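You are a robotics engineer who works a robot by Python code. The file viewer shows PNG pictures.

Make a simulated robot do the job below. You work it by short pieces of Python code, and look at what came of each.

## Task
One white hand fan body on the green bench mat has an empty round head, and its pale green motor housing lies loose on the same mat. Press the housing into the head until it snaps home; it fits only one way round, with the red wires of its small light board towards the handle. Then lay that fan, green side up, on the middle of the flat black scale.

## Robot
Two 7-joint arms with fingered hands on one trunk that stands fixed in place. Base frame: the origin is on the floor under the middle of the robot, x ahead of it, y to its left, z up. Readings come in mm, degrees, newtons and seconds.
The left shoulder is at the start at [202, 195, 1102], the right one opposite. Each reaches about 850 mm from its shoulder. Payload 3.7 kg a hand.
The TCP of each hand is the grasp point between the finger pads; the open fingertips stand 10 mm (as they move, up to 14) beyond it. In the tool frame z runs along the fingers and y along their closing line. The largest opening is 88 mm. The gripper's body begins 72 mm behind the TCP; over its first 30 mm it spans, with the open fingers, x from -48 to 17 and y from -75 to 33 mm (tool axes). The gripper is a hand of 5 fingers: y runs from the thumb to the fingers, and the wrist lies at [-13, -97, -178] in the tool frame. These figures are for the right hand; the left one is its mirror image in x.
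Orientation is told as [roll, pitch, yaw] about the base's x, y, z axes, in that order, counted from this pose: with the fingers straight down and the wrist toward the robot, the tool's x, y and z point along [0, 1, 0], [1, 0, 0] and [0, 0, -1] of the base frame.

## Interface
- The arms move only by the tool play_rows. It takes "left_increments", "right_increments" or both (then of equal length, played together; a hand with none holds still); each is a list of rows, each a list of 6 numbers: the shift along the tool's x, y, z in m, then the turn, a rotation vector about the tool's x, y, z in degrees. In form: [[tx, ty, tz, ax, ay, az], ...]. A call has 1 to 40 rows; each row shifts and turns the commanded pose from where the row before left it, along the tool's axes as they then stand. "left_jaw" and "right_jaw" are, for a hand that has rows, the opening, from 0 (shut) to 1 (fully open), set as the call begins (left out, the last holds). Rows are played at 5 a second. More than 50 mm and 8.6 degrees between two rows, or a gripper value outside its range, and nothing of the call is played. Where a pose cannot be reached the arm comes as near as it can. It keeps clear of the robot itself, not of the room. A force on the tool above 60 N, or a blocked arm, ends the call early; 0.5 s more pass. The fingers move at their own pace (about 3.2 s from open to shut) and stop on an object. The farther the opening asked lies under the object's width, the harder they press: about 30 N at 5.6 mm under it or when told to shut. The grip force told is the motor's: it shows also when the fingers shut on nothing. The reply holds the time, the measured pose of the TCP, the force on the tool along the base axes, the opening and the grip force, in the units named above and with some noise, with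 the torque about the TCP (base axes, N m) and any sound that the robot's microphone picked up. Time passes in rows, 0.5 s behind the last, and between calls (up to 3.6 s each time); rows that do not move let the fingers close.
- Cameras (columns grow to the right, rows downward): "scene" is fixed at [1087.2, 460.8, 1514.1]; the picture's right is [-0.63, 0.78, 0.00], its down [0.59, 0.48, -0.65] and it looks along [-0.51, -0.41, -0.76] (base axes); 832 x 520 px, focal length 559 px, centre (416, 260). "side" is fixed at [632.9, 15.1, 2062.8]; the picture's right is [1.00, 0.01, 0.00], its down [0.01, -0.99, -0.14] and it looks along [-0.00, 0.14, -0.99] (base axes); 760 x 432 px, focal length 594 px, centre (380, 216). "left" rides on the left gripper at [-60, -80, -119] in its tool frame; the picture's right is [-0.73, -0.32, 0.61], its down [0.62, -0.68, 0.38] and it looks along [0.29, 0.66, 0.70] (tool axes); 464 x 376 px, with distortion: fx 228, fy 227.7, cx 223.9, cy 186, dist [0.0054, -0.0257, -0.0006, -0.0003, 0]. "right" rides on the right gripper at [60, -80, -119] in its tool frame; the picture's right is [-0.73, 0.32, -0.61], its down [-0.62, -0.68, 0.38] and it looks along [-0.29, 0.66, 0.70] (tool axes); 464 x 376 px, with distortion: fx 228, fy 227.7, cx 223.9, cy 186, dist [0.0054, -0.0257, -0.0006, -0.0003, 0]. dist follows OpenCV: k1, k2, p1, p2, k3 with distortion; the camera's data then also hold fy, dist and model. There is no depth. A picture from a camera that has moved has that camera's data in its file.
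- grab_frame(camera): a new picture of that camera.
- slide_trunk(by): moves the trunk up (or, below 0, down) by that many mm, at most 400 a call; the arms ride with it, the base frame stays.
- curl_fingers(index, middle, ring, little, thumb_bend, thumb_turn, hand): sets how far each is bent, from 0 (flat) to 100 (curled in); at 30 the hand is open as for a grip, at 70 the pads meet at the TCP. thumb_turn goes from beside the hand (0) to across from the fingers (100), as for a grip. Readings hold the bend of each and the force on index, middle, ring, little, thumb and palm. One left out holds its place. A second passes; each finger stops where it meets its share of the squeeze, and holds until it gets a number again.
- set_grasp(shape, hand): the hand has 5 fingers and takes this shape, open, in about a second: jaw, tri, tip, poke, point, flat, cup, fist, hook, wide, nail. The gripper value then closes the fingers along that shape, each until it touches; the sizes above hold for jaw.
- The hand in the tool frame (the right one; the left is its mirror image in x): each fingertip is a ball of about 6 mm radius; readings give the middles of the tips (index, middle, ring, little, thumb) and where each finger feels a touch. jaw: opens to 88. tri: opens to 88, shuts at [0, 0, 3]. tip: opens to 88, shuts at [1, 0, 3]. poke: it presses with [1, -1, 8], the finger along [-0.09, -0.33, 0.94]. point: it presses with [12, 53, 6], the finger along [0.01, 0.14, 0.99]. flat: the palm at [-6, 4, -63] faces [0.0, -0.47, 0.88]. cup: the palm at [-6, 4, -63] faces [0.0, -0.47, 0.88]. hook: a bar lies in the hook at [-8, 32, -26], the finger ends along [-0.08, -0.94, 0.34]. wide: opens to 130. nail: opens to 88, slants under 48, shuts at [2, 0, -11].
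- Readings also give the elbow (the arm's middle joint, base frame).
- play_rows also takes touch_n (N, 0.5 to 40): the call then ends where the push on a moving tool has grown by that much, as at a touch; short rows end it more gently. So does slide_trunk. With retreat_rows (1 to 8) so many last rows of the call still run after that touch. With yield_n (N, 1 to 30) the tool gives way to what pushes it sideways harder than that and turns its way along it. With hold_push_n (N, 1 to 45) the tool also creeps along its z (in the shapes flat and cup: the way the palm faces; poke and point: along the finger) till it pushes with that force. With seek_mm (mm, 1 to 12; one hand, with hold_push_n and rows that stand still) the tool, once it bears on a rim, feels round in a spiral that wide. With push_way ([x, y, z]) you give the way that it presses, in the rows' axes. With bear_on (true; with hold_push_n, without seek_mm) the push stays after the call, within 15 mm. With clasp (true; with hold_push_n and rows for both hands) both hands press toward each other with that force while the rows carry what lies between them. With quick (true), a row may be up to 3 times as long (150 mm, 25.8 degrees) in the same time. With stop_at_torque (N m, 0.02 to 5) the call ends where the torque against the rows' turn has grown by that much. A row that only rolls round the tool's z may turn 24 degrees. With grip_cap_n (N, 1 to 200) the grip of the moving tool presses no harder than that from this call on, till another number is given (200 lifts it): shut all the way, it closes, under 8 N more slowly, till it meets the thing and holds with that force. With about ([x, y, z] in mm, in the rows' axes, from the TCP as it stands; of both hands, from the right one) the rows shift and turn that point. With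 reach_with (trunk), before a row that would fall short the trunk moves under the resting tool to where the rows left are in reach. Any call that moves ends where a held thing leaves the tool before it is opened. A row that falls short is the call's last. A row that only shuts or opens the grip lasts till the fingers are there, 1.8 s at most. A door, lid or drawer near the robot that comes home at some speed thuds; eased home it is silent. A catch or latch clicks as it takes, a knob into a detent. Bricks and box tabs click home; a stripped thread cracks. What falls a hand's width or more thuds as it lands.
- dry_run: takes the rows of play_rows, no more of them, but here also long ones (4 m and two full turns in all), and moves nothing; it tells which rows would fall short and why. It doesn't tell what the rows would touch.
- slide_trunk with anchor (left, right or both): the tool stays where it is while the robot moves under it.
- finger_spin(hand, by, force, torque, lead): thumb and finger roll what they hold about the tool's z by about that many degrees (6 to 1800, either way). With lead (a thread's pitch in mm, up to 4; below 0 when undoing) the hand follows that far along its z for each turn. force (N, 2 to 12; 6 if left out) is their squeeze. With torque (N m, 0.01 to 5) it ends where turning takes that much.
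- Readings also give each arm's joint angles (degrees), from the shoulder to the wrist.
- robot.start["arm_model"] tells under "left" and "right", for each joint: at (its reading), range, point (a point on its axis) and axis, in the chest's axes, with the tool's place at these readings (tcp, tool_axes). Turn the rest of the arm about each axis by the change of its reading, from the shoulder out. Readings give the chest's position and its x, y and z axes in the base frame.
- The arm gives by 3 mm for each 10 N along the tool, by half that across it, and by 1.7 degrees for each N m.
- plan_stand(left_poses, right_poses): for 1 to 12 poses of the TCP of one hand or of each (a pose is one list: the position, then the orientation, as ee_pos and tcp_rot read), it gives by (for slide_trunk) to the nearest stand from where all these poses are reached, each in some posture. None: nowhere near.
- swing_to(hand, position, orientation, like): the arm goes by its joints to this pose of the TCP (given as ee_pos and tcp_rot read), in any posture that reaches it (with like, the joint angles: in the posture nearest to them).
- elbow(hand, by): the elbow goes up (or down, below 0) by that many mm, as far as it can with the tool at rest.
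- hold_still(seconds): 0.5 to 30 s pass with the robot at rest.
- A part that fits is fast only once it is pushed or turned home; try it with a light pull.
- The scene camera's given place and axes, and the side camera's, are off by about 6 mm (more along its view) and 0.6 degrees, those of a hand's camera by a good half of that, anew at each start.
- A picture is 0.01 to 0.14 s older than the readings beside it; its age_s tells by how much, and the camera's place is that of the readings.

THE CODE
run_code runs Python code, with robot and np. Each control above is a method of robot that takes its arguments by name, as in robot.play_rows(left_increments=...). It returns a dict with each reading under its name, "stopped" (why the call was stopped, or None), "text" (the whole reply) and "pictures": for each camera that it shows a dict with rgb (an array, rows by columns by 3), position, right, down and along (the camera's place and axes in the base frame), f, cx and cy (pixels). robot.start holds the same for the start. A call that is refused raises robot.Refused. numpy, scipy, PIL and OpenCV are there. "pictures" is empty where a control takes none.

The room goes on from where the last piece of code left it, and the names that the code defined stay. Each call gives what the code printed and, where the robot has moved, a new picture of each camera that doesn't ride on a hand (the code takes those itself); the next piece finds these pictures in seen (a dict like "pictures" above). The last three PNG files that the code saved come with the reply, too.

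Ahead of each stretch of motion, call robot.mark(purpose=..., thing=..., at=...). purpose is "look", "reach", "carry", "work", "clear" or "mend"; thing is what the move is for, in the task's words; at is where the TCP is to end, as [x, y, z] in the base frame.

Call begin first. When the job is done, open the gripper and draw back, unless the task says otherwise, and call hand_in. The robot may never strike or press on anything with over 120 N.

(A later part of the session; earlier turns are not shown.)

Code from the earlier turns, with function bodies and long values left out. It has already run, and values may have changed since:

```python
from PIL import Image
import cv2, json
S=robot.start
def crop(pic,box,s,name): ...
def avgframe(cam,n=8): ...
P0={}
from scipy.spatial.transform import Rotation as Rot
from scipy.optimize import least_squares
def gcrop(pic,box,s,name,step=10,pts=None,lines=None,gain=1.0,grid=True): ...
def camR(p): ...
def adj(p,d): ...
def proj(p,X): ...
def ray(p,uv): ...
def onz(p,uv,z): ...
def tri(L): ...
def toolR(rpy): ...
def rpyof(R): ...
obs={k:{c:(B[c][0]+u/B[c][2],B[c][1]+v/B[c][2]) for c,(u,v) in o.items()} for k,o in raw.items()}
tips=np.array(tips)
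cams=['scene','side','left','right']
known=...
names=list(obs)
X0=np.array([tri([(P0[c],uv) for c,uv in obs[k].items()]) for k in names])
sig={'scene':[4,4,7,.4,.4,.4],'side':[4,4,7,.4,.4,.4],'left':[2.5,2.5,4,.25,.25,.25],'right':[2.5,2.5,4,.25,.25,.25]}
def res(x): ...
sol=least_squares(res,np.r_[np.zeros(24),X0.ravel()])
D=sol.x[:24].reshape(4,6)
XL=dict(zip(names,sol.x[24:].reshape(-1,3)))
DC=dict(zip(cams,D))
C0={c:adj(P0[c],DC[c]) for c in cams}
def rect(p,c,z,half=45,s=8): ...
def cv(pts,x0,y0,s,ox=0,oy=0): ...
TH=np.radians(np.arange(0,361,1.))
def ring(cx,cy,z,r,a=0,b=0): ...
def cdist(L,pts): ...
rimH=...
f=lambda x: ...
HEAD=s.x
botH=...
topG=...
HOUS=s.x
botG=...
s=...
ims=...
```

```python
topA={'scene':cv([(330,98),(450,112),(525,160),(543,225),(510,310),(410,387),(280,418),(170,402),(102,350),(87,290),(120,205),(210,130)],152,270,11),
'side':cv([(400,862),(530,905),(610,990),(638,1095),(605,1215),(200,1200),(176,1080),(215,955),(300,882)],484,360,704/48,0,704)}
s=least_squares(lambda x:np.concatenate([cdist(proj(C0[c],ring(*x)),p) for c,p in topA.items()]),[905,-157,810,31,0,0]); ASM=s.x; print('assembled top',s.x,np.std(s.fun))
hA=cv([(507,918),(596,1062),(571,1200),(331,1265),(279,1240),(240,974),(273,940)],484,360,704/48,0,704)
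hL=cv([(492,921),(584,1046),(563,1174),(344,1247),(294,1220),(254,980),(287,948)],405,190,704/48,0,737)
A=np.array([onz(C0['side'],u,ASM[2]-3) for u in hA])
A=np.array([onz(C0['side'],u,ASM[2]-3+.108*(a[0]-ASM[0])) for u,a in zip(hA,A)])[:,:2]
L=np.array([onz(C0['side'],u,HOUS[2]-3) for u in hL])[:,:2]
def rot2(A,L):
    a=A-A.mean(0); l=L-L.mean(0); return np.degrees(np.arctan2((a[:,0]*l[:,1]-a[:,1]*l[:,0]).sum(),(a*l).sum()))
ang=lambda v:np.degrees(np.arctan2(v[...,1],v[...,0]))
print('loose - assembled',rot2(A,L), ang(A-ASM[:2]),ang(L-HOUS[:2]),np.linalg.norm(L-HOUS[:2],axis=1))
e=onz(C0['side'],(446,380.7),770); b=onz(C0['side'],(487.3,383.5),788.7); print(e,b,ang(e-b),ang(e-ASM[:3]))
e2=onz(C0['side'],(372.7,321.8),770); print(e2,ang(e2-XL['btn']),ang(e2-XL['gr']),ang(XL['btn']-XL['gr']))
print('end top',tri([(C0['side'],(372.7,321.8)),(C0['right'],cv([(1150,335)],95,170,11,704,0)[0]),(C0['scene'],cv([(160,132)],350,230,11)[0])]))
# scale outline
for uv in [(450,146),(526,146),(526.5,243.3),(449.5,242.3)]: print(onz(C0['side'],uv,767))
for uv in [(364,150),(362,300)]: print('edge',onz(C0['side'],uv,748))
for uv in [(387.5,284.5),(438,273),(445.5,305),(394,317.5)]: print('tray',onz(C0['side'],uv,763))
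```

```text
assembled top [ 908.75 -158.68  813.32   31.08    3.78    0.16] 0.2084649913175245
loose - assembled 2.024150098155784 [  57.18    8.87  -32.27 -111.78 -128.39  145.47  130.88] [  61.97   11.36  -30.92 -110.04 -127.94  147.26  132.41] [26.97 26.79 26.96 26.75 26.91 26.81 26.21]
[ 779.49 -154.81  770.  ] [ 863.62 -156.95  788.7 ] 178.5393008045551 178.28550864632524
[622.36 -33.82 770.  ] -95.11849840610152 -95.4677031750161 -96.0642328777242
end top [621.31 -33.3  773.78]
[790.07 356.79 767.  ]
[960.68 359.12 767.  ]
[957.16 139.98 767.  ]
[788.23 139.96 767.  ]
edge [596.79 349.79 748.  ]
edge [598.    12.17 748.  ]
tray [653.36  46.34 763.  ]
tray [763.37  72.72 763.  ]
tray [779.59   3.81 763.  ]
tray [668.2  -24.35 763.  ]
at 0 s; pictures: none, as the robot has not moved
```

```python
from scipy.spatial.transform import Slerp
from scipy.interpolate import CubicSpline
def rows_from(p0,Ra,poses):
    rows=[]; p=np.array(p0,float); R=Ra
    for q,Q in poses:
        rows.append(list(map(float,np.r_[R.T@(q-p)/1000,np.degrees(Rot.from_matrix(R.T@Q).as_rotvec())]))); p,R=q,Q
    return rows
def ease(n,a=.3):
    t=(np.arange(n)+.5)/n; v=np.minimum(1,np.minimum(t,1-t)/a); v=np.sin(v*np.pi/2); return np.cumsum(v)/v.sum()
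def bez(ctrl,t):
    c=[np.array(x,float) for x in ctrl]
    while len(c)>1: c=[(1-t)*a+t*b for a,b in zip(c[:-1],c[1:])]
    return c[0]
def path(ctrl,Ra,Rb,n,r0=0,r1=1):
    T=np.linspace(0,1,300); Q=np.array([bez(ctrl,t) for t in T]); sL=np.r_[0,np.cumsum(np.linalg.norm(np.diff(Q,axis=0),axis=1))]+T*1e-6; sL/=sL[-1]
    sl=Slerp([0,1],Rot.from_matrix([Ra,Rb]))
    return [(bez(ctrl,np.interp(u,sL,T)),sl(float(np.clip((u-r0)/(r1-r0),0,1))).as_matrix()) for u in ease(n)]
def mx(rows):
    r=np.array(rows); return len(rows),np.linalg.norm(r[:,:3],axis=1).max()*1000,np.linalg.norm(r[:,3:],axis=1).max()
def pose(r,h='left'): return np.array(r[h+'_ee_pos'],float),toolR(r[h+'_tcp_rot'])
def show(r): print('\n'.join(l for l in r['text'].split('\n') if not l.startswith('right_')))
p0,Ra=pose(S)
Rg=toolR([0,0,-90]); hov=np.array([745,200,845.])
ps=path([p0,[690,230,1000],hov],Ra,Rg,16)
rows1=rows_from(p0,Ra,ps); print(mx(rows1))
Ri=toolR([0,0,-6])
more=[(np.array([745,200,787.]),Rg),(np.array([735,190,850.]),Rg),(np.array([635,88,850.]),toolR([6,0,-6])),(np.array([635,99,795.]),Ri),(np.array([635,99,860.]),Ri),(np.array([879,295,860.]),Ri),(np.array([879,295,820.]),Ri)]
print(robot.dry_run(left_increments=rows_from(p0,Ra,ps+more))['text'])
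print(robot.plan_stand(left_poses=[list(map(float,np.r_[q,rpyof(Q)])) for q,Q in more])['text'])
```

```text
(16, np.float64(29.408898629770874), np.float64(7.176802513520113))
every row is in reach
left fingertips at the last pose, as now bent (base frame): [[927.0, 285.0, 818.0], [930.0, 298.0, 817.0], [931.0, 312.0, 820.0], [930.0, 325.0, 836.0], [829.0, 300.0, 819.0]]
by: -100.0
at 0 s; pictures: scene, side
```

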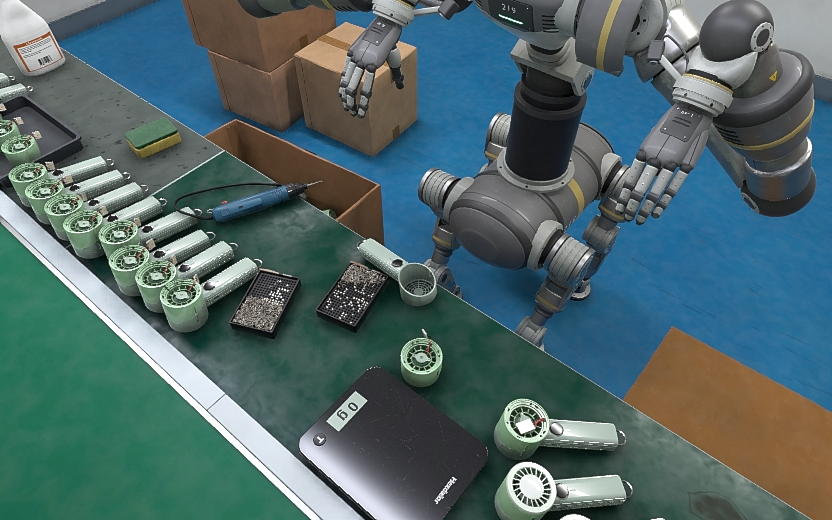

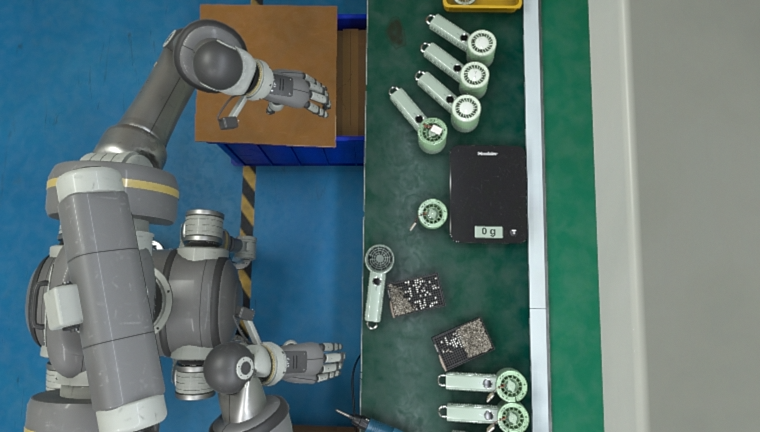

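```python
for q,Q in more+[(np.array([879,295,830.]),toolR([0,0,y])) for y in (-20,10,20)]+[(np.array([860,295,830.]),toolR([0,0,15]))]:
    print(q,rpyof(Q),robot.plan_stand(left_poses=[list(map(float,np.r_[q,rpyof(Q)]))])['text'])
for x in (890,900,920):
    print(x,robot.dry_run(left_increments=rows_from(p0,Ra,ps+more+[(np.array([x,300,815.]),Ri)]))['text'])
```

```text
[745. 200. 787.] [  0.   0. -90.] by: -100.0
[735. 190. 850.] [  0.   0. -90.] by: -100.0
[635.  88. 850.] [ 6.  0. -6.] by: 0.0
[635.  99. 795.] [ 0.  0. -6.] by: 0.0
[635.  99. 860.] [ 0.  0. -6.] by: 0.0
[879. 295. 860.] [ 0.  0. -6.] by: -100.0
[879. 295. 820.] [ 0.  0. -6.] by: -100.0
[879. 295. 830.] [  0.   0. -20.] by: -100.0
[879. 295. 830.] [ 0.  0. 10.] by: -100.0
[879. 295. 830.] [ 0.  0. 20.] by: -100.0
[860. 295. 830.] [ 0.  0. 15.] by: -100.0
890 every row is in reach
left fingertips at the last pose, as now bent (base frame): [[938.0, 290.0, 813.0], [941.0, 303.0, 812.0], [942.0, 317.0, 815.0], [941.0, 330.0, 831.0], [840.0, 305.0, 814.0]]
900 every row is in reach
left fingertips at the last pose, as now bent (base frame): [[948.0, 290.0, 813.0], [951.0, 303.0, 812.0], [952.0, 317.0, 815.0], [951.0, 330.0, 831.0], [850.0, 305.0, 814.0]]
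920 left hand would fall short: row 24 (row 24: the arm is stretched; short by 4.0 mm and 0.0 degrees; the last pose is in reach with the trunk moved by -100.0 mm; with reach_with the robot looks for a place from which the rows are in reach)
left fingertips at the last pose, as now bent (base frame): [[968.0, 290.0, 813.0], [971.0, 303.0, 812.0], [972.0, 317.0, 815.0], [971.0, 330.0, 831.0], [870.0, 305.0, 814.0]]
at 0 s; pictures: scene, side
```

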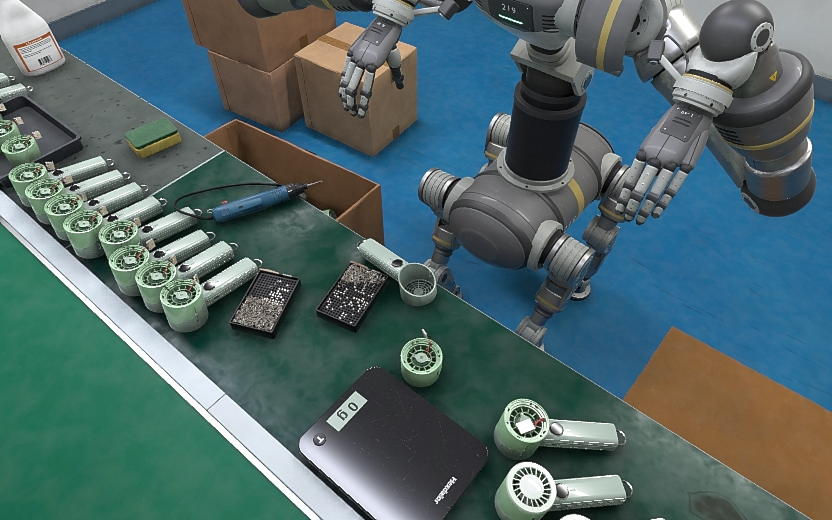

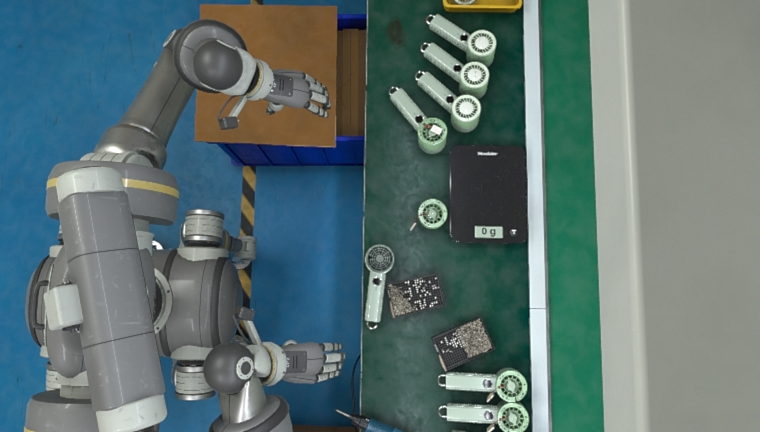

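```python
Rg=toolR([0,0,-84]); hov=np.array([744.7,199.7,835.])
ps=path([p0,[720,212,990],hov],Ra,Rg,15,0,.9)
rows1=rows_from(p0,Ra,ps); print(mx(rows1))
robot.mark(purpose='reach',thing='pale green motor housing',at=[744.7,199.7,787])
r1=robot.play_rows(left_increments=rows1); show(r1)
print(r1['pictures'].keys())
P1={c:avgframe(c,4)[0] for c in cams}
print({k:v for k,v in P1['left'].items() if k!='rgb'})
crop(P1['left'],(0,0,464,376),3,'a.png'); crop(P1['right'],(0,0,232,188),4,'b.png')
```

```text
(15, np.float64(32.37318925261913), np.float64(7.937342370201575))
time: 3.4
left_ee_pos: [745.0, 199.4, 834.2]
left_tcp_rot: [-0.1, 0.1, -83.8]
left_contact_force: [0.5, 0.0, -0.3]
left_moment: [0.02, 0.03, 0.02]
left_opening: 87.6
left_grip_force: 0.2
left_shape: jaw
left_bend: [30.0, 30.0, 30.0, 30.0, 30.0, 97.0]
left_finger forces: [0.0, 0.0, 0.0, 0.0, 0.0, 0.0]
left_fingertips: [[-4.9, 48.5, 1.4], [8.7, 50.2, 3.2], [22.9, 50.0, 0.3], [35.7, 48.0, -15.8], [0.2, -49.5, 0.3]]
left_joint angles: [84.6, 32.3, -35.2, 69.1, 82.4, -89.6, -63.3]
left_elbow: [453.0, 357.2, 946.3]
left joints allow a turn about the tool's z of: [70.0, -140.0]
trunk travel left (down, up): [-127.0, 288.0]
chest position: [184.9, -0.6, 1112.0]
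chest axes: [[0.8569, 0.0, -0.5155], [0.0, 1.0, 0.0], [0.5155, 0.0, 0.8569]]
dict_keys([])
{'position': array([677. , 272.7, 952.9]), 'right': array([-0.76,  0.24, -0.61]), 'down': array([ 0.55,  0.75, -0.38]), 'along': array([ 0.36, -0.62, -0.7 ]), 'f': 228.0, 'cx': 223.9, 'cy': 186.0, 'fy': 227.7, 'dist': array([ 0.01, -0.03, -0.  , -0.  ,  0.  ]), 'model': 'radial', 'age_s': 0.044}
at 3 s; pictures: scene, side, a.png, b.png
```

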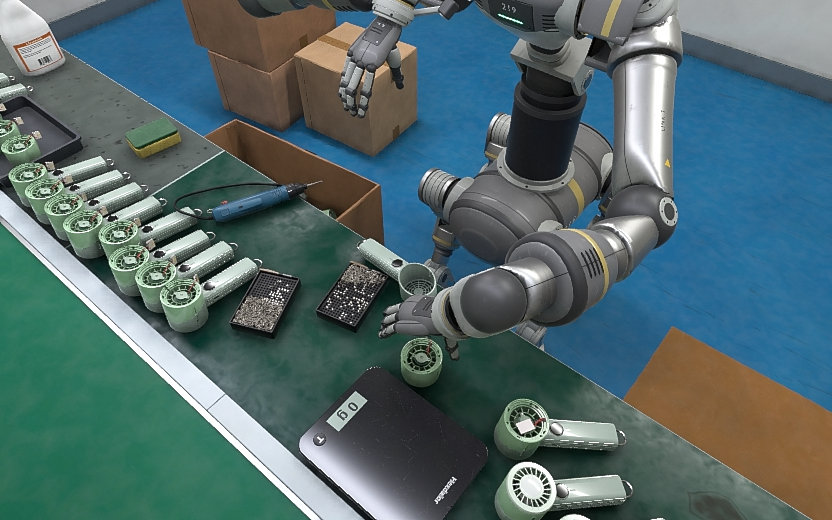

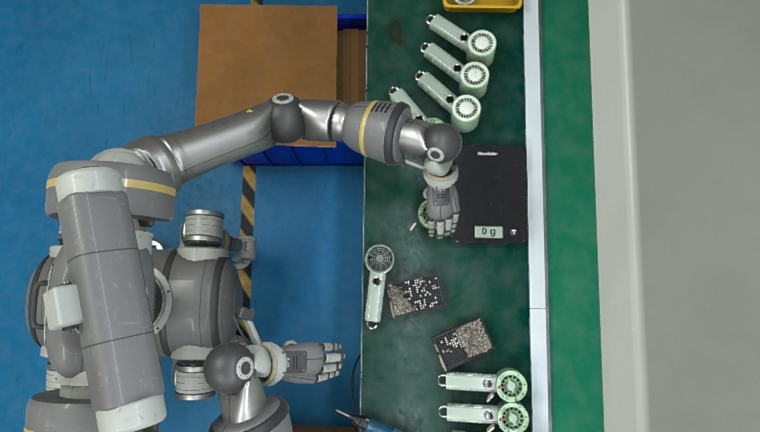

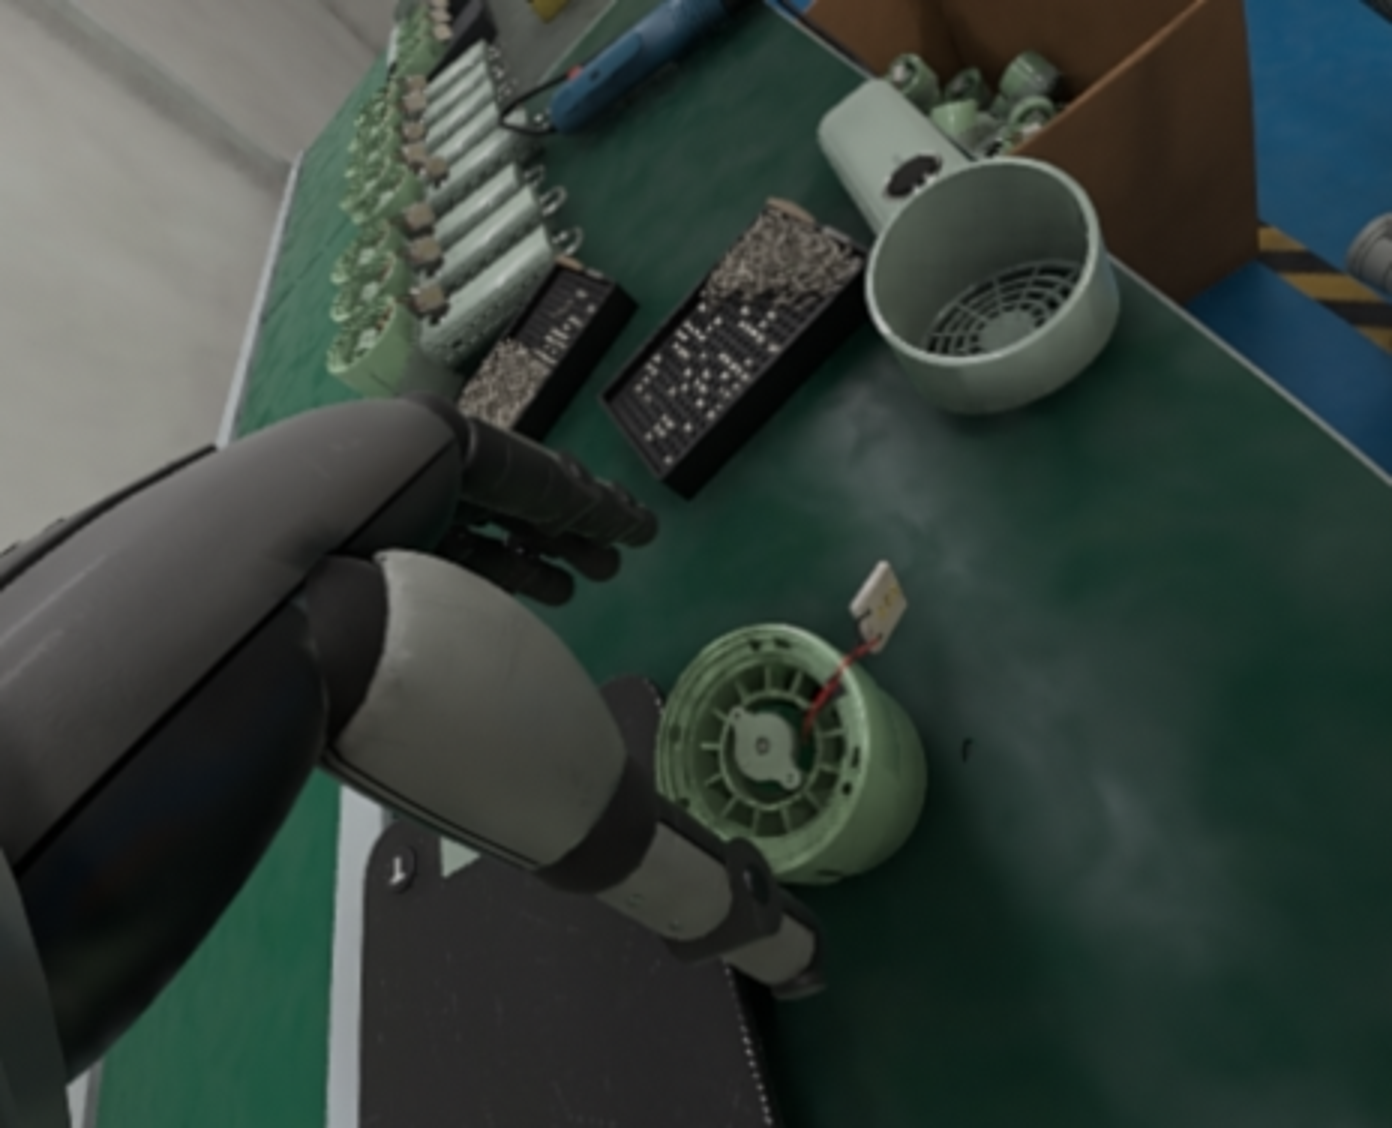

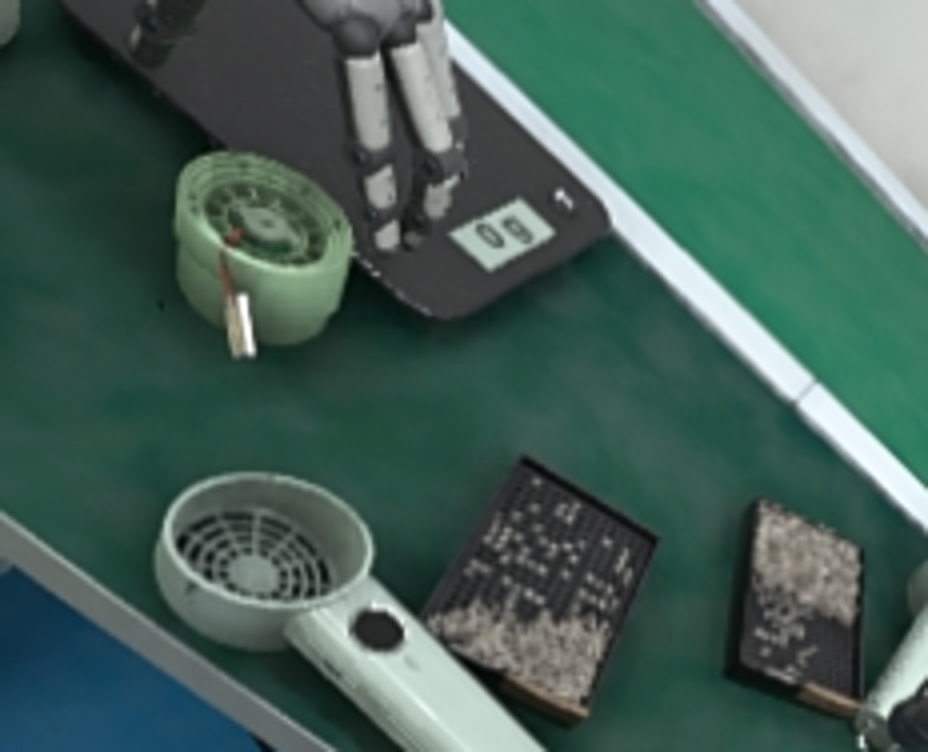

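```python
def tipsof(r,h='left'): p,R=pose(r,h); return p+np.array(r[h+'_fingertips'])@R.T
tips1=tipsof(r1)
p1,R1=pose(r1)
print('cam in tool',R1.T@(P1['left']['position']-p1), Ra.T@(P0['left']['position']-p0))
print(P0['right']['position'],P1['right']['position'])
C1={c:adj(P1[c],DC[c]) for c in cams}
gcrop(P1['left'],(190,40,390,340),5,'a.png',pts=proj(C1['left'],np.vstack([list(XL.values()),tips1])),lines=[proj(C1['left'],ring(*HEAD)),proj(C1['left'],ring(*HOUS))],gain=1.5)
ims=[gcrop(P1['scene'],(370,290,470,390),8,None,pts=proj(C1['scene'],tips1)),gcrop(P1['right'],(20,0,120,100),8,None,pts=proj(C1['right'],np.vstack([list(XL.values()),tips1])),gain=1.3)]
Image.fromarray(np.hstack(ims)).save('b.png')
```

```text
cam in tool [ -59.89  -80.42 -118.46] [ -60.41  -78.4  -119.09]
[ 437.6  -12.6 1120.8] [ 437.6  -12.6 1120.8]
at 3 s; pictures: a.png, b.png
```

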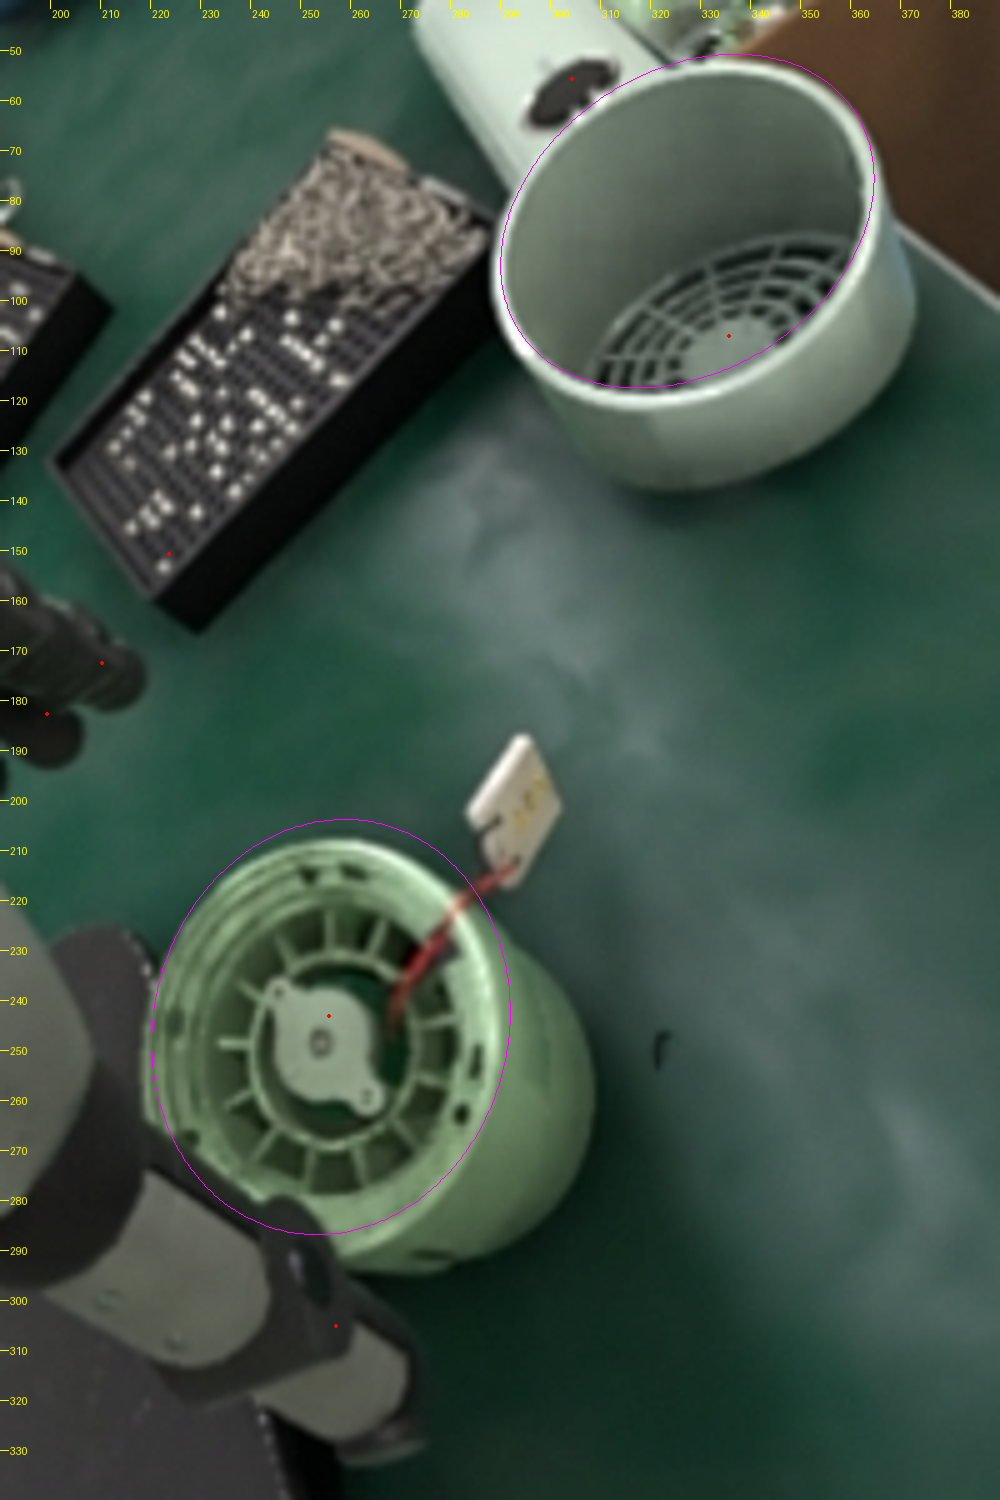

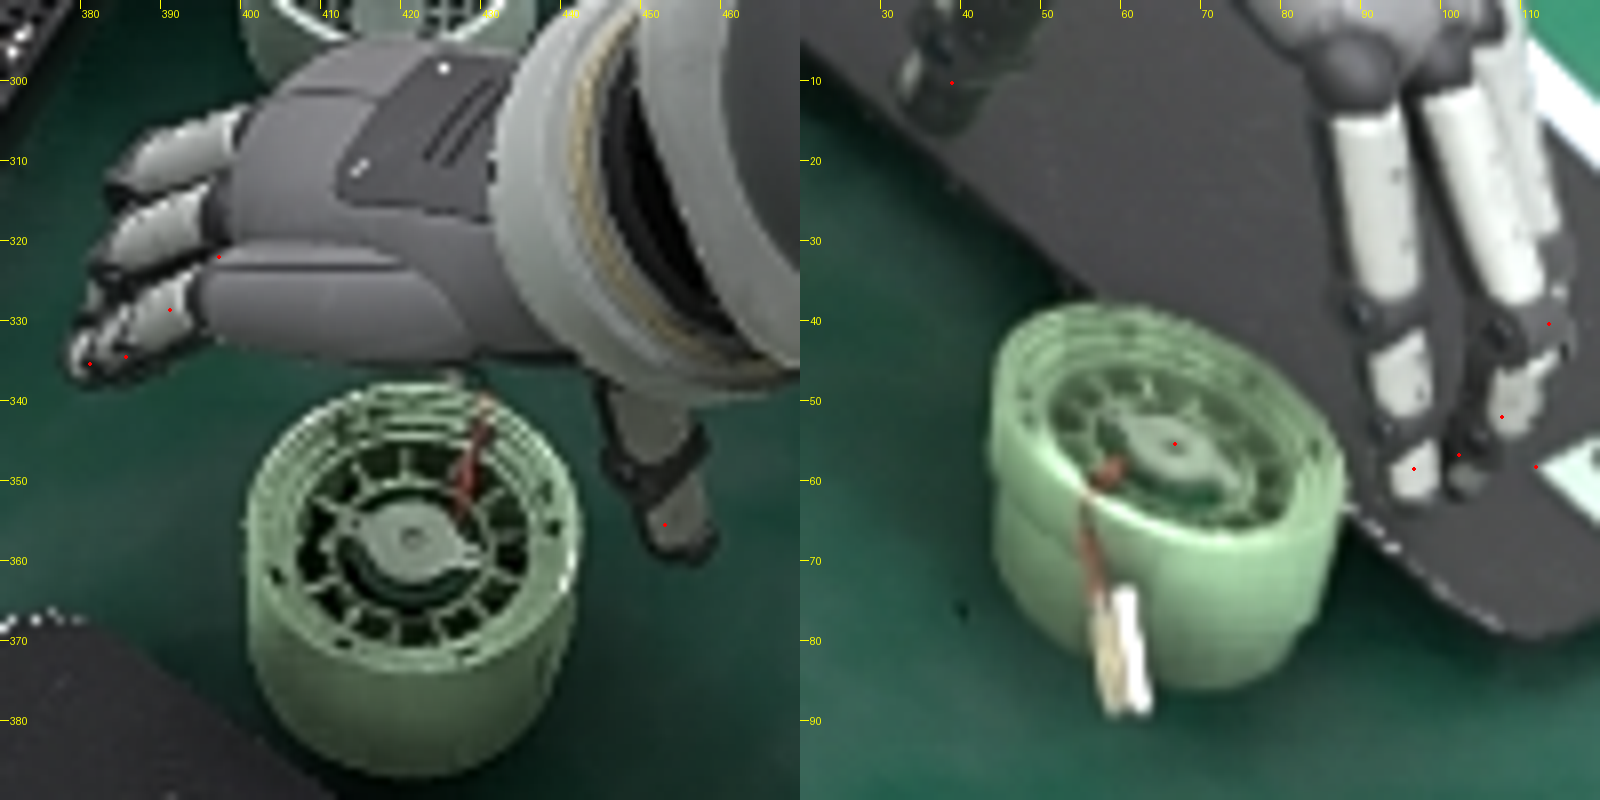

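```python
V={'scene':('scene',P0['scene']),'side':('side',P0['side']),'right':('right',P0['right']),'left':('left',P0['left']),'left1':('left',P1['left'])}
for k,uv in dict(hub=(321,1043),scr=(164,567),btn=(572,95),gr=(729,352)).items(): obs[k]['left1']=cv([uv],190,40,5)[0]
obs['D4']['left1']=(440.5/3,838/3); obs['D3']['left1']=(442/3,879/3)
obs['trc']=dict(left1=cv([(199,635)],190,40,5)[0],scene=cv([(329,515)],290,230,5)[0],left=cv([(708,213)],280,40,8)[0])
known2=[k for k in known if k[0]!='left']+[('left1',tips1[0],(212,175),1),('left1',tips1[1],(199.6,186.6),1),('right',tips1[0],(96.6,59.5),.7),('right',tips1[1],(103.2,59),1),('right',tips1[4],(37.8,12.5),1.5),('scene',tips1[3],(381.3,335),.8)]
def bundle(V,obs,known,sv=(.8,.12)):
    names=list(obs); vn=list(V)
    X0=np.array([tri([(V[c][1],uv) for c,uv in obs[k].items()]) for k in names]); nv=len(vn)
    def camsof(x):
        D=x[:24].reshape(4,6); E=x[24:24+6*nv].reshape(-1,6)
        return D,E,{v:adj(V[v][1],D[cams.index(V[v][0])]+E[i]) for i,v in enumerate(vn)}
    def res(x):
        D,E,C=camsof(x); X=x[24+6*nv:].reshape(-1,3)
        r=[D[i]/sig[c] for i,c in enumerate(cams)]+[(E/np.repeat(sv,3)).ravel()]
        for k,Xk in zip(names,X):
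            for c,uv in obs[k].items(): r.append((proj(C[c],Xk)[0]-uv)/.3)
        for c,Xk,uv,s in known: r.append((proj(C[c],Xk)[0]-uv)/s)
        r.append((X[:4,2]-X[:4,2].mean())/.2)
        r.append([(X[names.index('btn'),2]-X[names.index(k),2])/.5 for k in ('btnL','btnR')])
        return np.concatenate(r)
    sol=least_squares(res,np.r_[np.zeros(24+6*nv),X0.ravel()],loss='soft_l1',f_scale=2)
    D,E,C=camsof(sol.x); print(D,E,sol.cost)
    return dict(zip(cams,D)),C,dict(zip(names,sol.x[24+6*nv:].reshape(-1,3)))
DC,C0,XL=bundle(V,obs,known2)
for k in XL: print(k,XL[k],{c:(proj(C0[c],XL[k])[0]-uv).round(1) for c,uv in obs[k].items()})
for c,X,uv,s in known2: print(c,proj(C0[c],X)[0]-uv,end='; ')
rimH['left1']=cv([(740,63),(830,92),(875,160),(870,240),(820,325),(740,382),(640,402),(555,378),(505,315),(500,260),(535,180),(600,115),(670,76)],190,40,5)
botH['left1']=cv([(680,492),(620,478),(760,476),(840,428),(900,360)],190,40,5)
topG['left1']=cv([(335,838),(420,862),(480,930),(503,1030),(485,1140),(430,1225),(250,866),(180,945),(145,1050)],190,40,5)
botG['left1']=cv([(596,1095),(580,1020),(540,965),(583,1170),(540,1228)],190,40,5)
def fitring(pts,x0,C): 
    s=least_squares(lambda x:np.concatenate([cdist(proj(C[c],ring(*x)),p) for c,p in pts.items()]),x0); print('\n',s.x,np.std(s.fun)); return s.x
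HEAD=fitring(rimH,HEAD,C0); HB=fitring(botH,[635.5,103.4,752,30,0,3],C0); HOUS=fitring(topG,HOUS,C0)
s=least_squares(lambda x:np.concatenate([cdist(proj(C0[c],ring(HOUS[0],HOUS[1],*x)),p) for c,p in botG.items()]),[752,29]); print('housing bottom',s.x,s.fun)
print(ang(HEAD[4:6]),ang(XL['btn']-XL['gr']))
```

```text
[[-2.48 -0.53 -7.19 -0.23  0.12 -0.23]
 [ 0.2  -0.06 -1.05  0.14  0.24  0.06]
 [ 1.04  0.39  8.39 -0.17  0.02 -0.2 ]
 [ 4.01 -2.68  1.56  0.17  0.11  0.05]] [[-0.09 -0.02 -0.08 -0.02  0.01 -0.02]
 [ 0.01 -0.   -0.01  0.01  0.02  0.01]
 [ 0.33 -0.24  0.06  0.04  0.03  0.01]
 [-0.11  0.59 -0.1  -0.11 -0.03 -0.01]
 [ 0.22 -0.55  0.34  0.07  0.04 -0.03]] 68.8212022630394
D1 [845.17 152.11 769.26] {'side': array([ 0.2, -0.3]), 'scene': array([-0.2, -0.2]), 'right': array([-0.1, -0.2]), 'left': array([0.2, 0.1])}
D2 [845.11 177.21 769.23] {'side': array([0.1, 0.4]), 'scene': array([ 0.3, -0.1]), 'right': array([ 0.1, -0. ]), 'left': array([-0.4, -0.2])}
D3 [906.71 176.68 769.42] {'side': array([-0.1,  0.5]), 'scene': array([-0.2,  0.1]), 'right': array([-0.4,  0.3]), 'left': array([ 0.1, -0. ]), 'left1': array([0.1, 0.3])}
D4 [906.9  152.82 769.26] {'side': array([-0. , -0.7]), 'scene': array([0.1, 0.2]), 'right': array([0.3, 0.1]), 'left': array([-0.6,  0.3]), 'left1': array([-0.1, -6.3])}
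hub [750.39 200.59 791.4 ] {'scene': array([-0.1,  0. ]), 'side': array([0.1, 0.2]), 'right': array([ 0. , -0.2]), 'left': array([-0. ,  0.1]), 'left1': array([ 0.1, -0. ])}
btn [631.58  53.77 789.9 ] {'scene': array([-0. ,  0.3]), 'side': array([ 0. , -0.1]), 'right': array([-0. , -0.2]), 'left': array([0.2, 0.1]), 'left1': array([-0.1, -0.2])}
gr [636.94 104.23 757.29] {'scene': array([0.3, 0. ]), 'side': array([-0.2,  0. ]), 'right': array([0.3, 0.2]), 'left': array([-0.2, -0.1]), 'left1': array([ 0., -0.])}
scr [759.76  62.43 765.56] {'scene': array([-0.1, -0. ]), 'side': array([-0.1, -0.1]), 'right': array([-0.1, -0.1]), 'left': array([ 0.2, -0.2]), 'left1': array([0.1, 0.2])}
btnL [720.74 412.85 790.03] {'scene': array([0. , 0.1]), 'left': array([0.1, 0. ])}
btnR [ 865.09 -154.82  789.96] {'scene': array([0. , 0.1]), 'right': array([0.1, 0.1])}
trc [763.4   75.12 751.8 ] {'left1': array([-0. ,  0.3]), 'scene': array([-0. , -0.3]), 'left': array([0.1, 0. ])}
scene [0.11 0.03]; scene [-0.49  0.09]; scene [ 0.24 -0.19]; scene [0.63 0.23]; scene [-0.39 -0.21]; scene [ 0.28 -0.61]; scene [-0.62  0.06]; right [1.23 0.1 ]; right [0.1  0.35]; right [-0.27  1.31]; side [-0.35  0.58]; side [-1.3  0.3]; left1 [-0.83  0.84]; left1 [ 0.27 -0.42]; right [-0.22  0.6 ]; right [-1.11 -0.64]; right [ 0.73 -0.38]; scene [0.14 0.26]; 
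 [636.8  100.86 787.73  30.62  -1.23  -7.19] 0.3548355156695631

 [636.85 104.7  753.13  29.61  -0.43   4.64] 0.18592918610557757

 [750.37 200.99 796.06  31.3   -0.25  -0.04] 0.33255491990101455
housing bottom [751.38  28.17] [ 0.17  0.22 -0.12  0.37 -0.01 -0.47 -0.45  0.04 -0.15 -0.31  0.01  0.37  0.09  0.04]
-99.7109761346725 -96.06520919267238
at 3 s; pictures: none, as the robot has not moved
```

```python
del obs['D4']['left1']
DC,C0,XL=bundle(V,obs,known2)
HEAD=fitring(rimH,HEAD,C0); HB=fitring(botH,[635.5,103.4,752,30,0,3],C0); HOUS=fitring(topG,HOUS,C0); print(XL)
g=np.array([HOUS[0],HOUS[1],HOUS[2]-7.5])-4.5*Rg[:,0]; print(g)
assert np.linalg.norm(g-[745.9,200.4,788.5])<2
robot.mark(purpose='reach',thing='pale green motor housing',at=list(map(float,g)))
r=robot.play_rows(left_increments=rows_from(hov,Rg,path([hov,g],Rg,Rg,5)),left_jaw=0.88); show(r)
if not r['stopped'] and np.linalg.norm(r['left_contact_force'])<3:
    r2=robot.play_rows(left_increments=[[0]*6],left_jaw=0.5); show(r2)
P2={c:avgframe(c,4)[0] for c in cams}
gcrop(P2['left'],(120,100,340,340),5,'a.png',gain=1.5); gcrop(P2['right'],(10,0,130,110),8,'b.png',gain=1.3)
```

```text
[[-2.37 -0.91 -7.2  -0.25  0.12 -0.21]
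 [ 0.28 -0.09 -1.03  0.14  0.24  0.07]
 [ 1.11  0.19  8.11 -0.23  0.02 -0.24]
 [ 4.03 -2.76  1.42  0.15  0.12  0.04]] [[-0.09 -0.04 -0.08 -0.02  0.01 -0.02]
 [ 0.01 -0.   -0.01  0.01  0.02  0.01]
 [ 0.33 -0.25  0.06  0.03  0.03  0.01]
 [-0.08  0.63 -0.02 -0.08 -0.03  0.02]
 [ 0.2  -0.6   0.25  0.03  0.04 -0.08]] 26.857172807129814

 [636.75 100.77 787.77  30.63  -1.25  -7.21] 0.36276813582328954

 [636.71 104.58 753.24  29.68  -0.65   4.58] 0.1865291575802518

 [750.32 201.02 795.88  31.33  -0.2   -0.1 ] 0.342101885349796
{'D1': array([845.17, 152.01, 769.22]), 'D2': array([845.11, 177.11, 769.18]), 'D3': array([906.82, 176.87, 769.37]), 'D4': array([906.68, 152.11, 769.24]), 'hub': array([750.4 , 200.61, 791.18]), 'btn': array([631.58,  53.66, 789.91]), 'gr': array([636.88, 104.14, 757.3 ]), 'scr': array([759.85,  62.36, 765.44]), 'btnL': array([720.76, 412.81, 790.01]), 'btnR': array([ 865.05, -155.  ,  789.98]), 'trc': array([763.5 ,  75.07, 751.67])}
[745.85 200.55 788.38]
time: 4.9
left_ee_pos: [745.7, 200.3, 785.7]
left_tcp_rot: [-0.1, 0.0, -84.2]
left_contact_force: [-0.5, -0.6, 0.1]
left_moment: [-0.06, 0.01, 0.01]
left_opening: 79.1
left_grip_force: 0.1
left_shape: jaw
left_bend: [35.0, 34.0, 35.0, 36.0, 35.0, 98.0]
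left_finger forces: [0.6, 0.0, 0.0, 0.0, 0.1, 0.0]
left_fingertips: [[-5.4, 42.0, 5.3], [9.6, 45.6, 3.3], [22.8, 45.0, 0.0], [35.9, 44.0, -14.3], [-0.2, -45.3, 2.0]]
left_touch: [[-5.4, 31.4, -9.4], -, -, -, -]
left_joint angles: [81.7, 30.7, -35.7, 64.7, 81.0, -86.1, -68.7]
left_elbow: [444.9, 350.4, 931.5]
left joints allow a turn about the tool's z of: [50.0, -240.0]
trunk travel left (down, up): [-127.0, 288.0]
chest position: [184.7, -0.6, 1112.1]
chest axes: [[0.857, 0.0, -0.5153], [0.0, 1.0, 0.0], [0.5153, 0.0, 0.857]]
time: 6.4
left_ee_pos: [745.8, 200.5, 785.4]
left_tcp_rot: [-0.1, 0.1, -84.2]
left_contact_force: [-0.9, 0.3, -0.6]
left_mean force: [-0.21, 0.13, 0.07]
left_moment: [0.02, -0.02, -0.02]
left_opening: 49.9
left_grip_force: 29.9
left_shape: jaw
left_bend: [40.0, 41.0, 45.0, 46.0, 55.0, 99.0]
left_finger forces: [12.7, 13.2, 0.9, 0.1, 27.3, 0.0]
left_fingertips: [[-5.0, 37.4, 4.8], [10.2, 38.0, 3.0], [22.8, 33.9, 0.0], [36.0, 35.9, -9.5], [-1.1, -28.2, 3.1]]
left_touch: [[-3.4, 35.1, 4.9], [10.1, 34.8, 3.1], [21.0, 29.9, 0.1], -, [-0.8, -24.8, 3.0]]
left_joint angles: [81.7, 30.7, -35.7, 64.7, 81.0, -86.1, -68.7]
left_elbow: [444.9, 350.4, 931.5]
left joints allow a turn about the tool's z of: [50.0, -240.0]
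trunk travel left (down, up): [-127.0, 288.0]
chest position: [184.9, -0.6, 1112.0]
chest axes: [[0.8569, 0.0, -0.5155], [0.0, 1.0, 0.0], [0.5155, 0.0, 0.8569]]
at 6 s; pictures: scene, side, a.png, b.png
```

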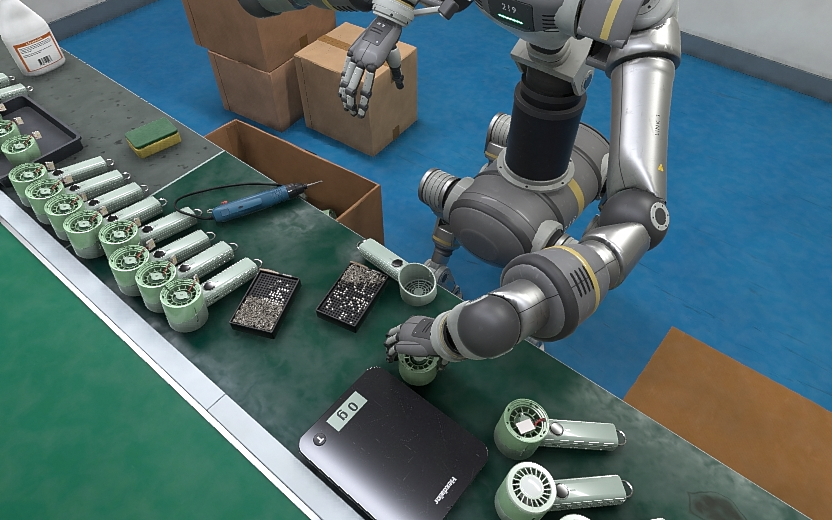

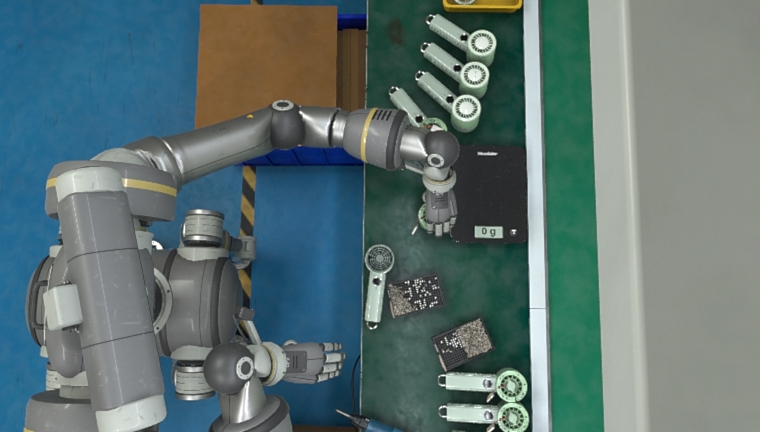

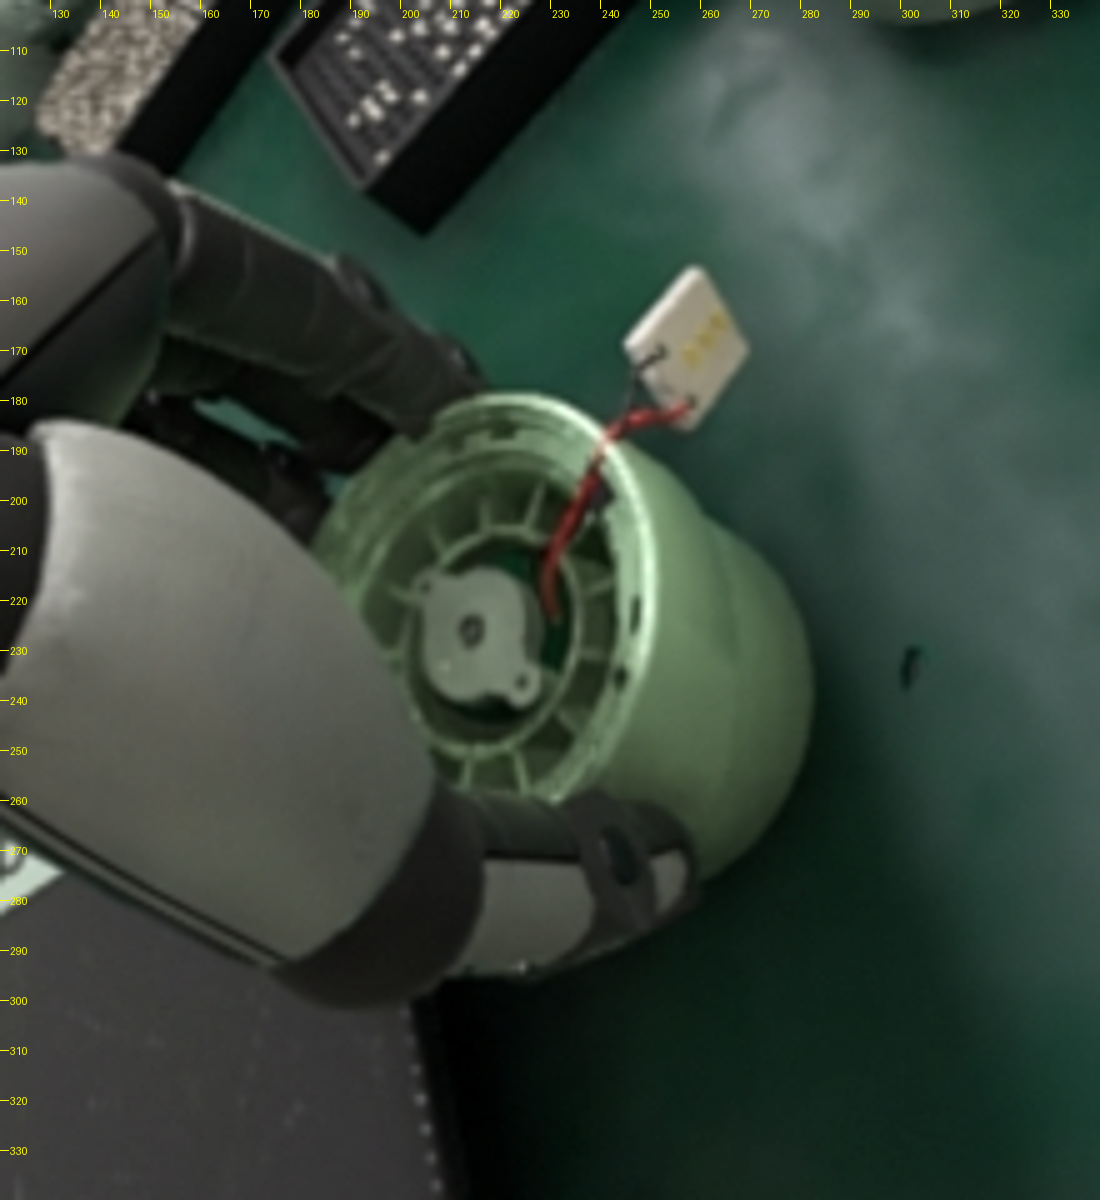

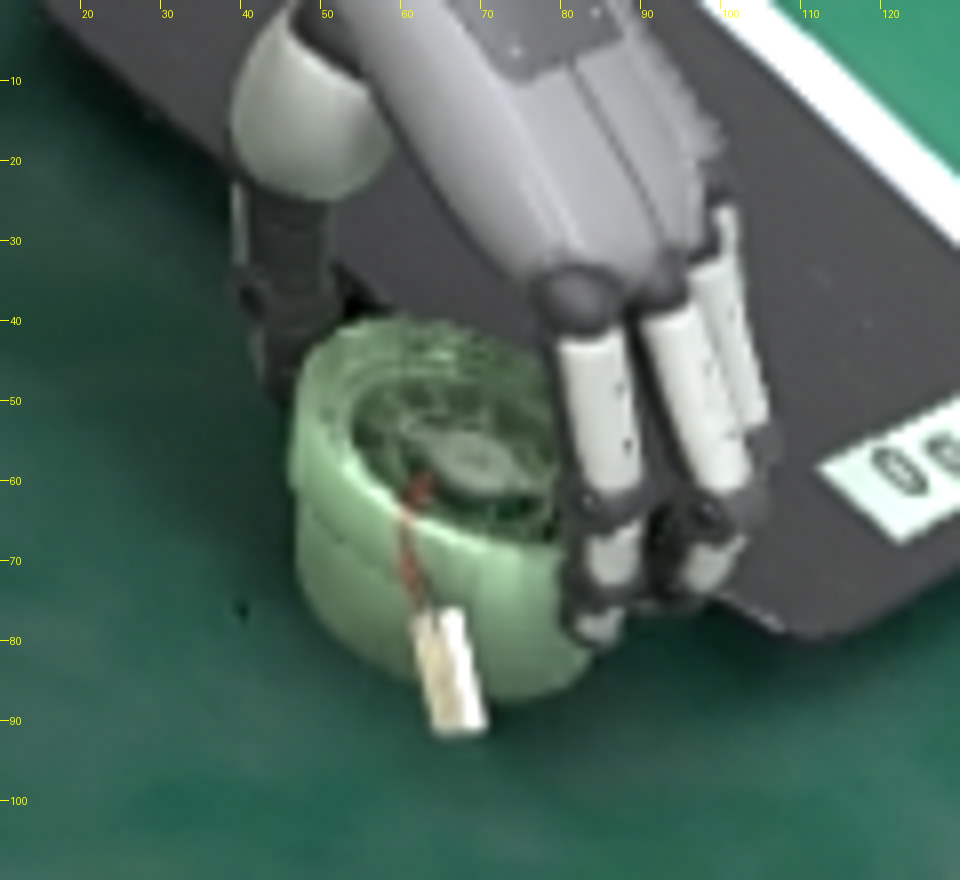

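```python
KEY0=180.4
H0=np.array([HOUS[0],HOUS[1]-.2,HOUS[2]]); RH0=Rot.from_euler('z',KEY0,degrees=True).as_matrix()
f1=dict(hub=((321,1043),-4.7),eA=((279,992),-4.7),eB=((367,1098),-4.7),h132=((461,1114),-3),s147=((477,1062),-3),s232=((353,872),-3),h250=((310,877),-3))
HM={k:RH0.T@(onz(C0['left1'],cv([uv],190,40,5)[0],H0[2]+dz)-H0) for k,(uv,dz) in f1.items()}
for k,v in HM.items(): print(k,v,np.linalg.norm(v[:2]),ang(v)+KEY0)
s=least_squares(lambda x:np.concatenate([cdist(proj(C0[c],ring(H0[0],H0[1],*x)),p) for c,p in botG.items()]),[752,29]); ZB,RB=s.x[0]-H0[2],s.x[1]; print(ZB,RB)
TOP=ring(0,0,0,HOUS[3]); BOT=ring(0,0,ZB,RB); SHO=ring(0,0,-27.4,31.3,10.6,0)
def fitH(C,feat,top,bot,t0,Rh0):
    def un(x): return t0+x[:3],Rot.from_rotvec(np.radians(x[3:])).as_matrix()@Rh0
    def f(x):
        t,R=un(x); r=[]
        for c,d in feat.items():
            for k,uv in d.items(): r.append(proj(C[c],t+R@HM[k])[0]-uv)
        for M,dd in ((TOP,top),(BOT,bot)):
            for c,p in dd.items(): r.append(cdist(proj(C[c],t+M@R.T),p))
        return np.concatenate(r)
    s=least_squares(f,np.zeros(6)); print('res',s.fun.round(1)); return un(s.x)
C2={c:adj(P2[c],DC[c]) for c in cams}; C2['right']=C0['right']; C2['scene']=C0['scene']; C2['side']=C0['side']
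print(P2['right']['position'])
F2={'left':{k:cv([uv],120,100,5)[0] for k,uv in dict(hub=(472,630),eA=(425,587),eB=(522,682),h132=(620,677),s147=(636,612),s232=(503,430)).items()}}
T2={'left':cv([(515,393),(580,412),(635,480),(658,580),(648,670),(615,745),(460,402),(330,510)],120,100,5),'right':cv([(400,317),(330,335),(296,390),(330,470),(440,530),(520,548),(480,330)],10,0,8)}
B2={'left':cv([(815,690),(805,620),(770,562),(800,775),(760,835),(720,868)],120,100,5),'right':cv([(520,703),(570,688),(370,665),(320,615)],10,0,8)}
t2,RH2=fitH(C2,F2,T2,B2,H0,RH0); print(t2,Rot.from_matrix(RH2).as_euler('xyz',degrees=True))
t2l,RH2l=fitH(C2,F2,{'left':T2['left']},{'left':B2['left']},H0,RH0); print(t2l,Rot.from_matrix(RH2l).as_euler('xyz',degrees=True))
p2,R2=pose(r2); print('in tool',R2.T@(t2-p2),R2.T@(t2l-p2),'cam',R2.T@(P2['left']['position']-p2))
gcrop(P2['left'],(120,100,340,340),4,'a.png',gain=1.5,lines=[proj(C2['left'],t2+M@RH2.T) for M in (TOP,BOT,SHO)])
gcrop(P2['scene'],(380,320,460,400),10,'b.png',gain=1.3,lines=[proj(C2['scene'],t2+M@RH2.T) for M in (TOP,BOT,SHO)])
gcrop(P2['left'],(260,0,400,120),7,'c.png',gain=1.5,lines=[proj(C2['left'],ring(*HEAD))])
```

```text
hub [-0.16  0.13 -4.7 ] 0.211125314950623 320.7656402229941
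eA [-4.14 11.07 -4.7 ] 11.820583618143505 290.8778727187554
eB [  3.85 -10.67  -4.7 ] 11.344533429958558 110.23446274477855
h132 [ 16.91 -19.23  -3.  ] 25.607466972277702 131.71515258149404
s147 [ 22.01 -13.95  -3.  ] 26.059429387202687 148.03866885667247
s232 [16.01 21.75 -3.  ] 27.005705199093306 234.03625739467287
h250 [ 8.81 25.14 -3.  ] 26.63745416597125 251.08909646799032
-44.34109407015319 28.467038854597615
[ 437.6  -12.6 1120.8]
res [-0.7  0.3 -0.3 -0.6 -0.7  0.3 -0.3  0.2 -0.5  0.3 -1.4  0.1 -0.5 -0.3 -0.7 -0.3 -0.1 -0.9 -0.4  0.2  0.5  0.   0.2  0.8 -0.9 -1.6  0.8 -0.2  0.
 -0.2  0.2 -0.4 -0.7  0.1  0.3  0.2 -0.5]
[751.94 196.72 795.09] [   0.24   -1.29 -173.68]
res [-0.3  0.1  0.3 -0.8 -0.4  0.  -0.4 -0.1 -0.5  0.2 -0.9  0.4 -0.2 -0.2 -0.7 -0.3  0.1 -0.6  0.   0.9 -0.   0.1 -0.2  0.5 -0.  -0.3]
[752.42 195.91 793.82] [   0.02   -1.4  -173.88]
in tool [ 5.71  4.37 -9.7 ] [ 6.11  5.23 -8.44] cam [ -59.57  -79.81 -118.36]
at 6 s; pictures: a.png, b.png, c.png
```

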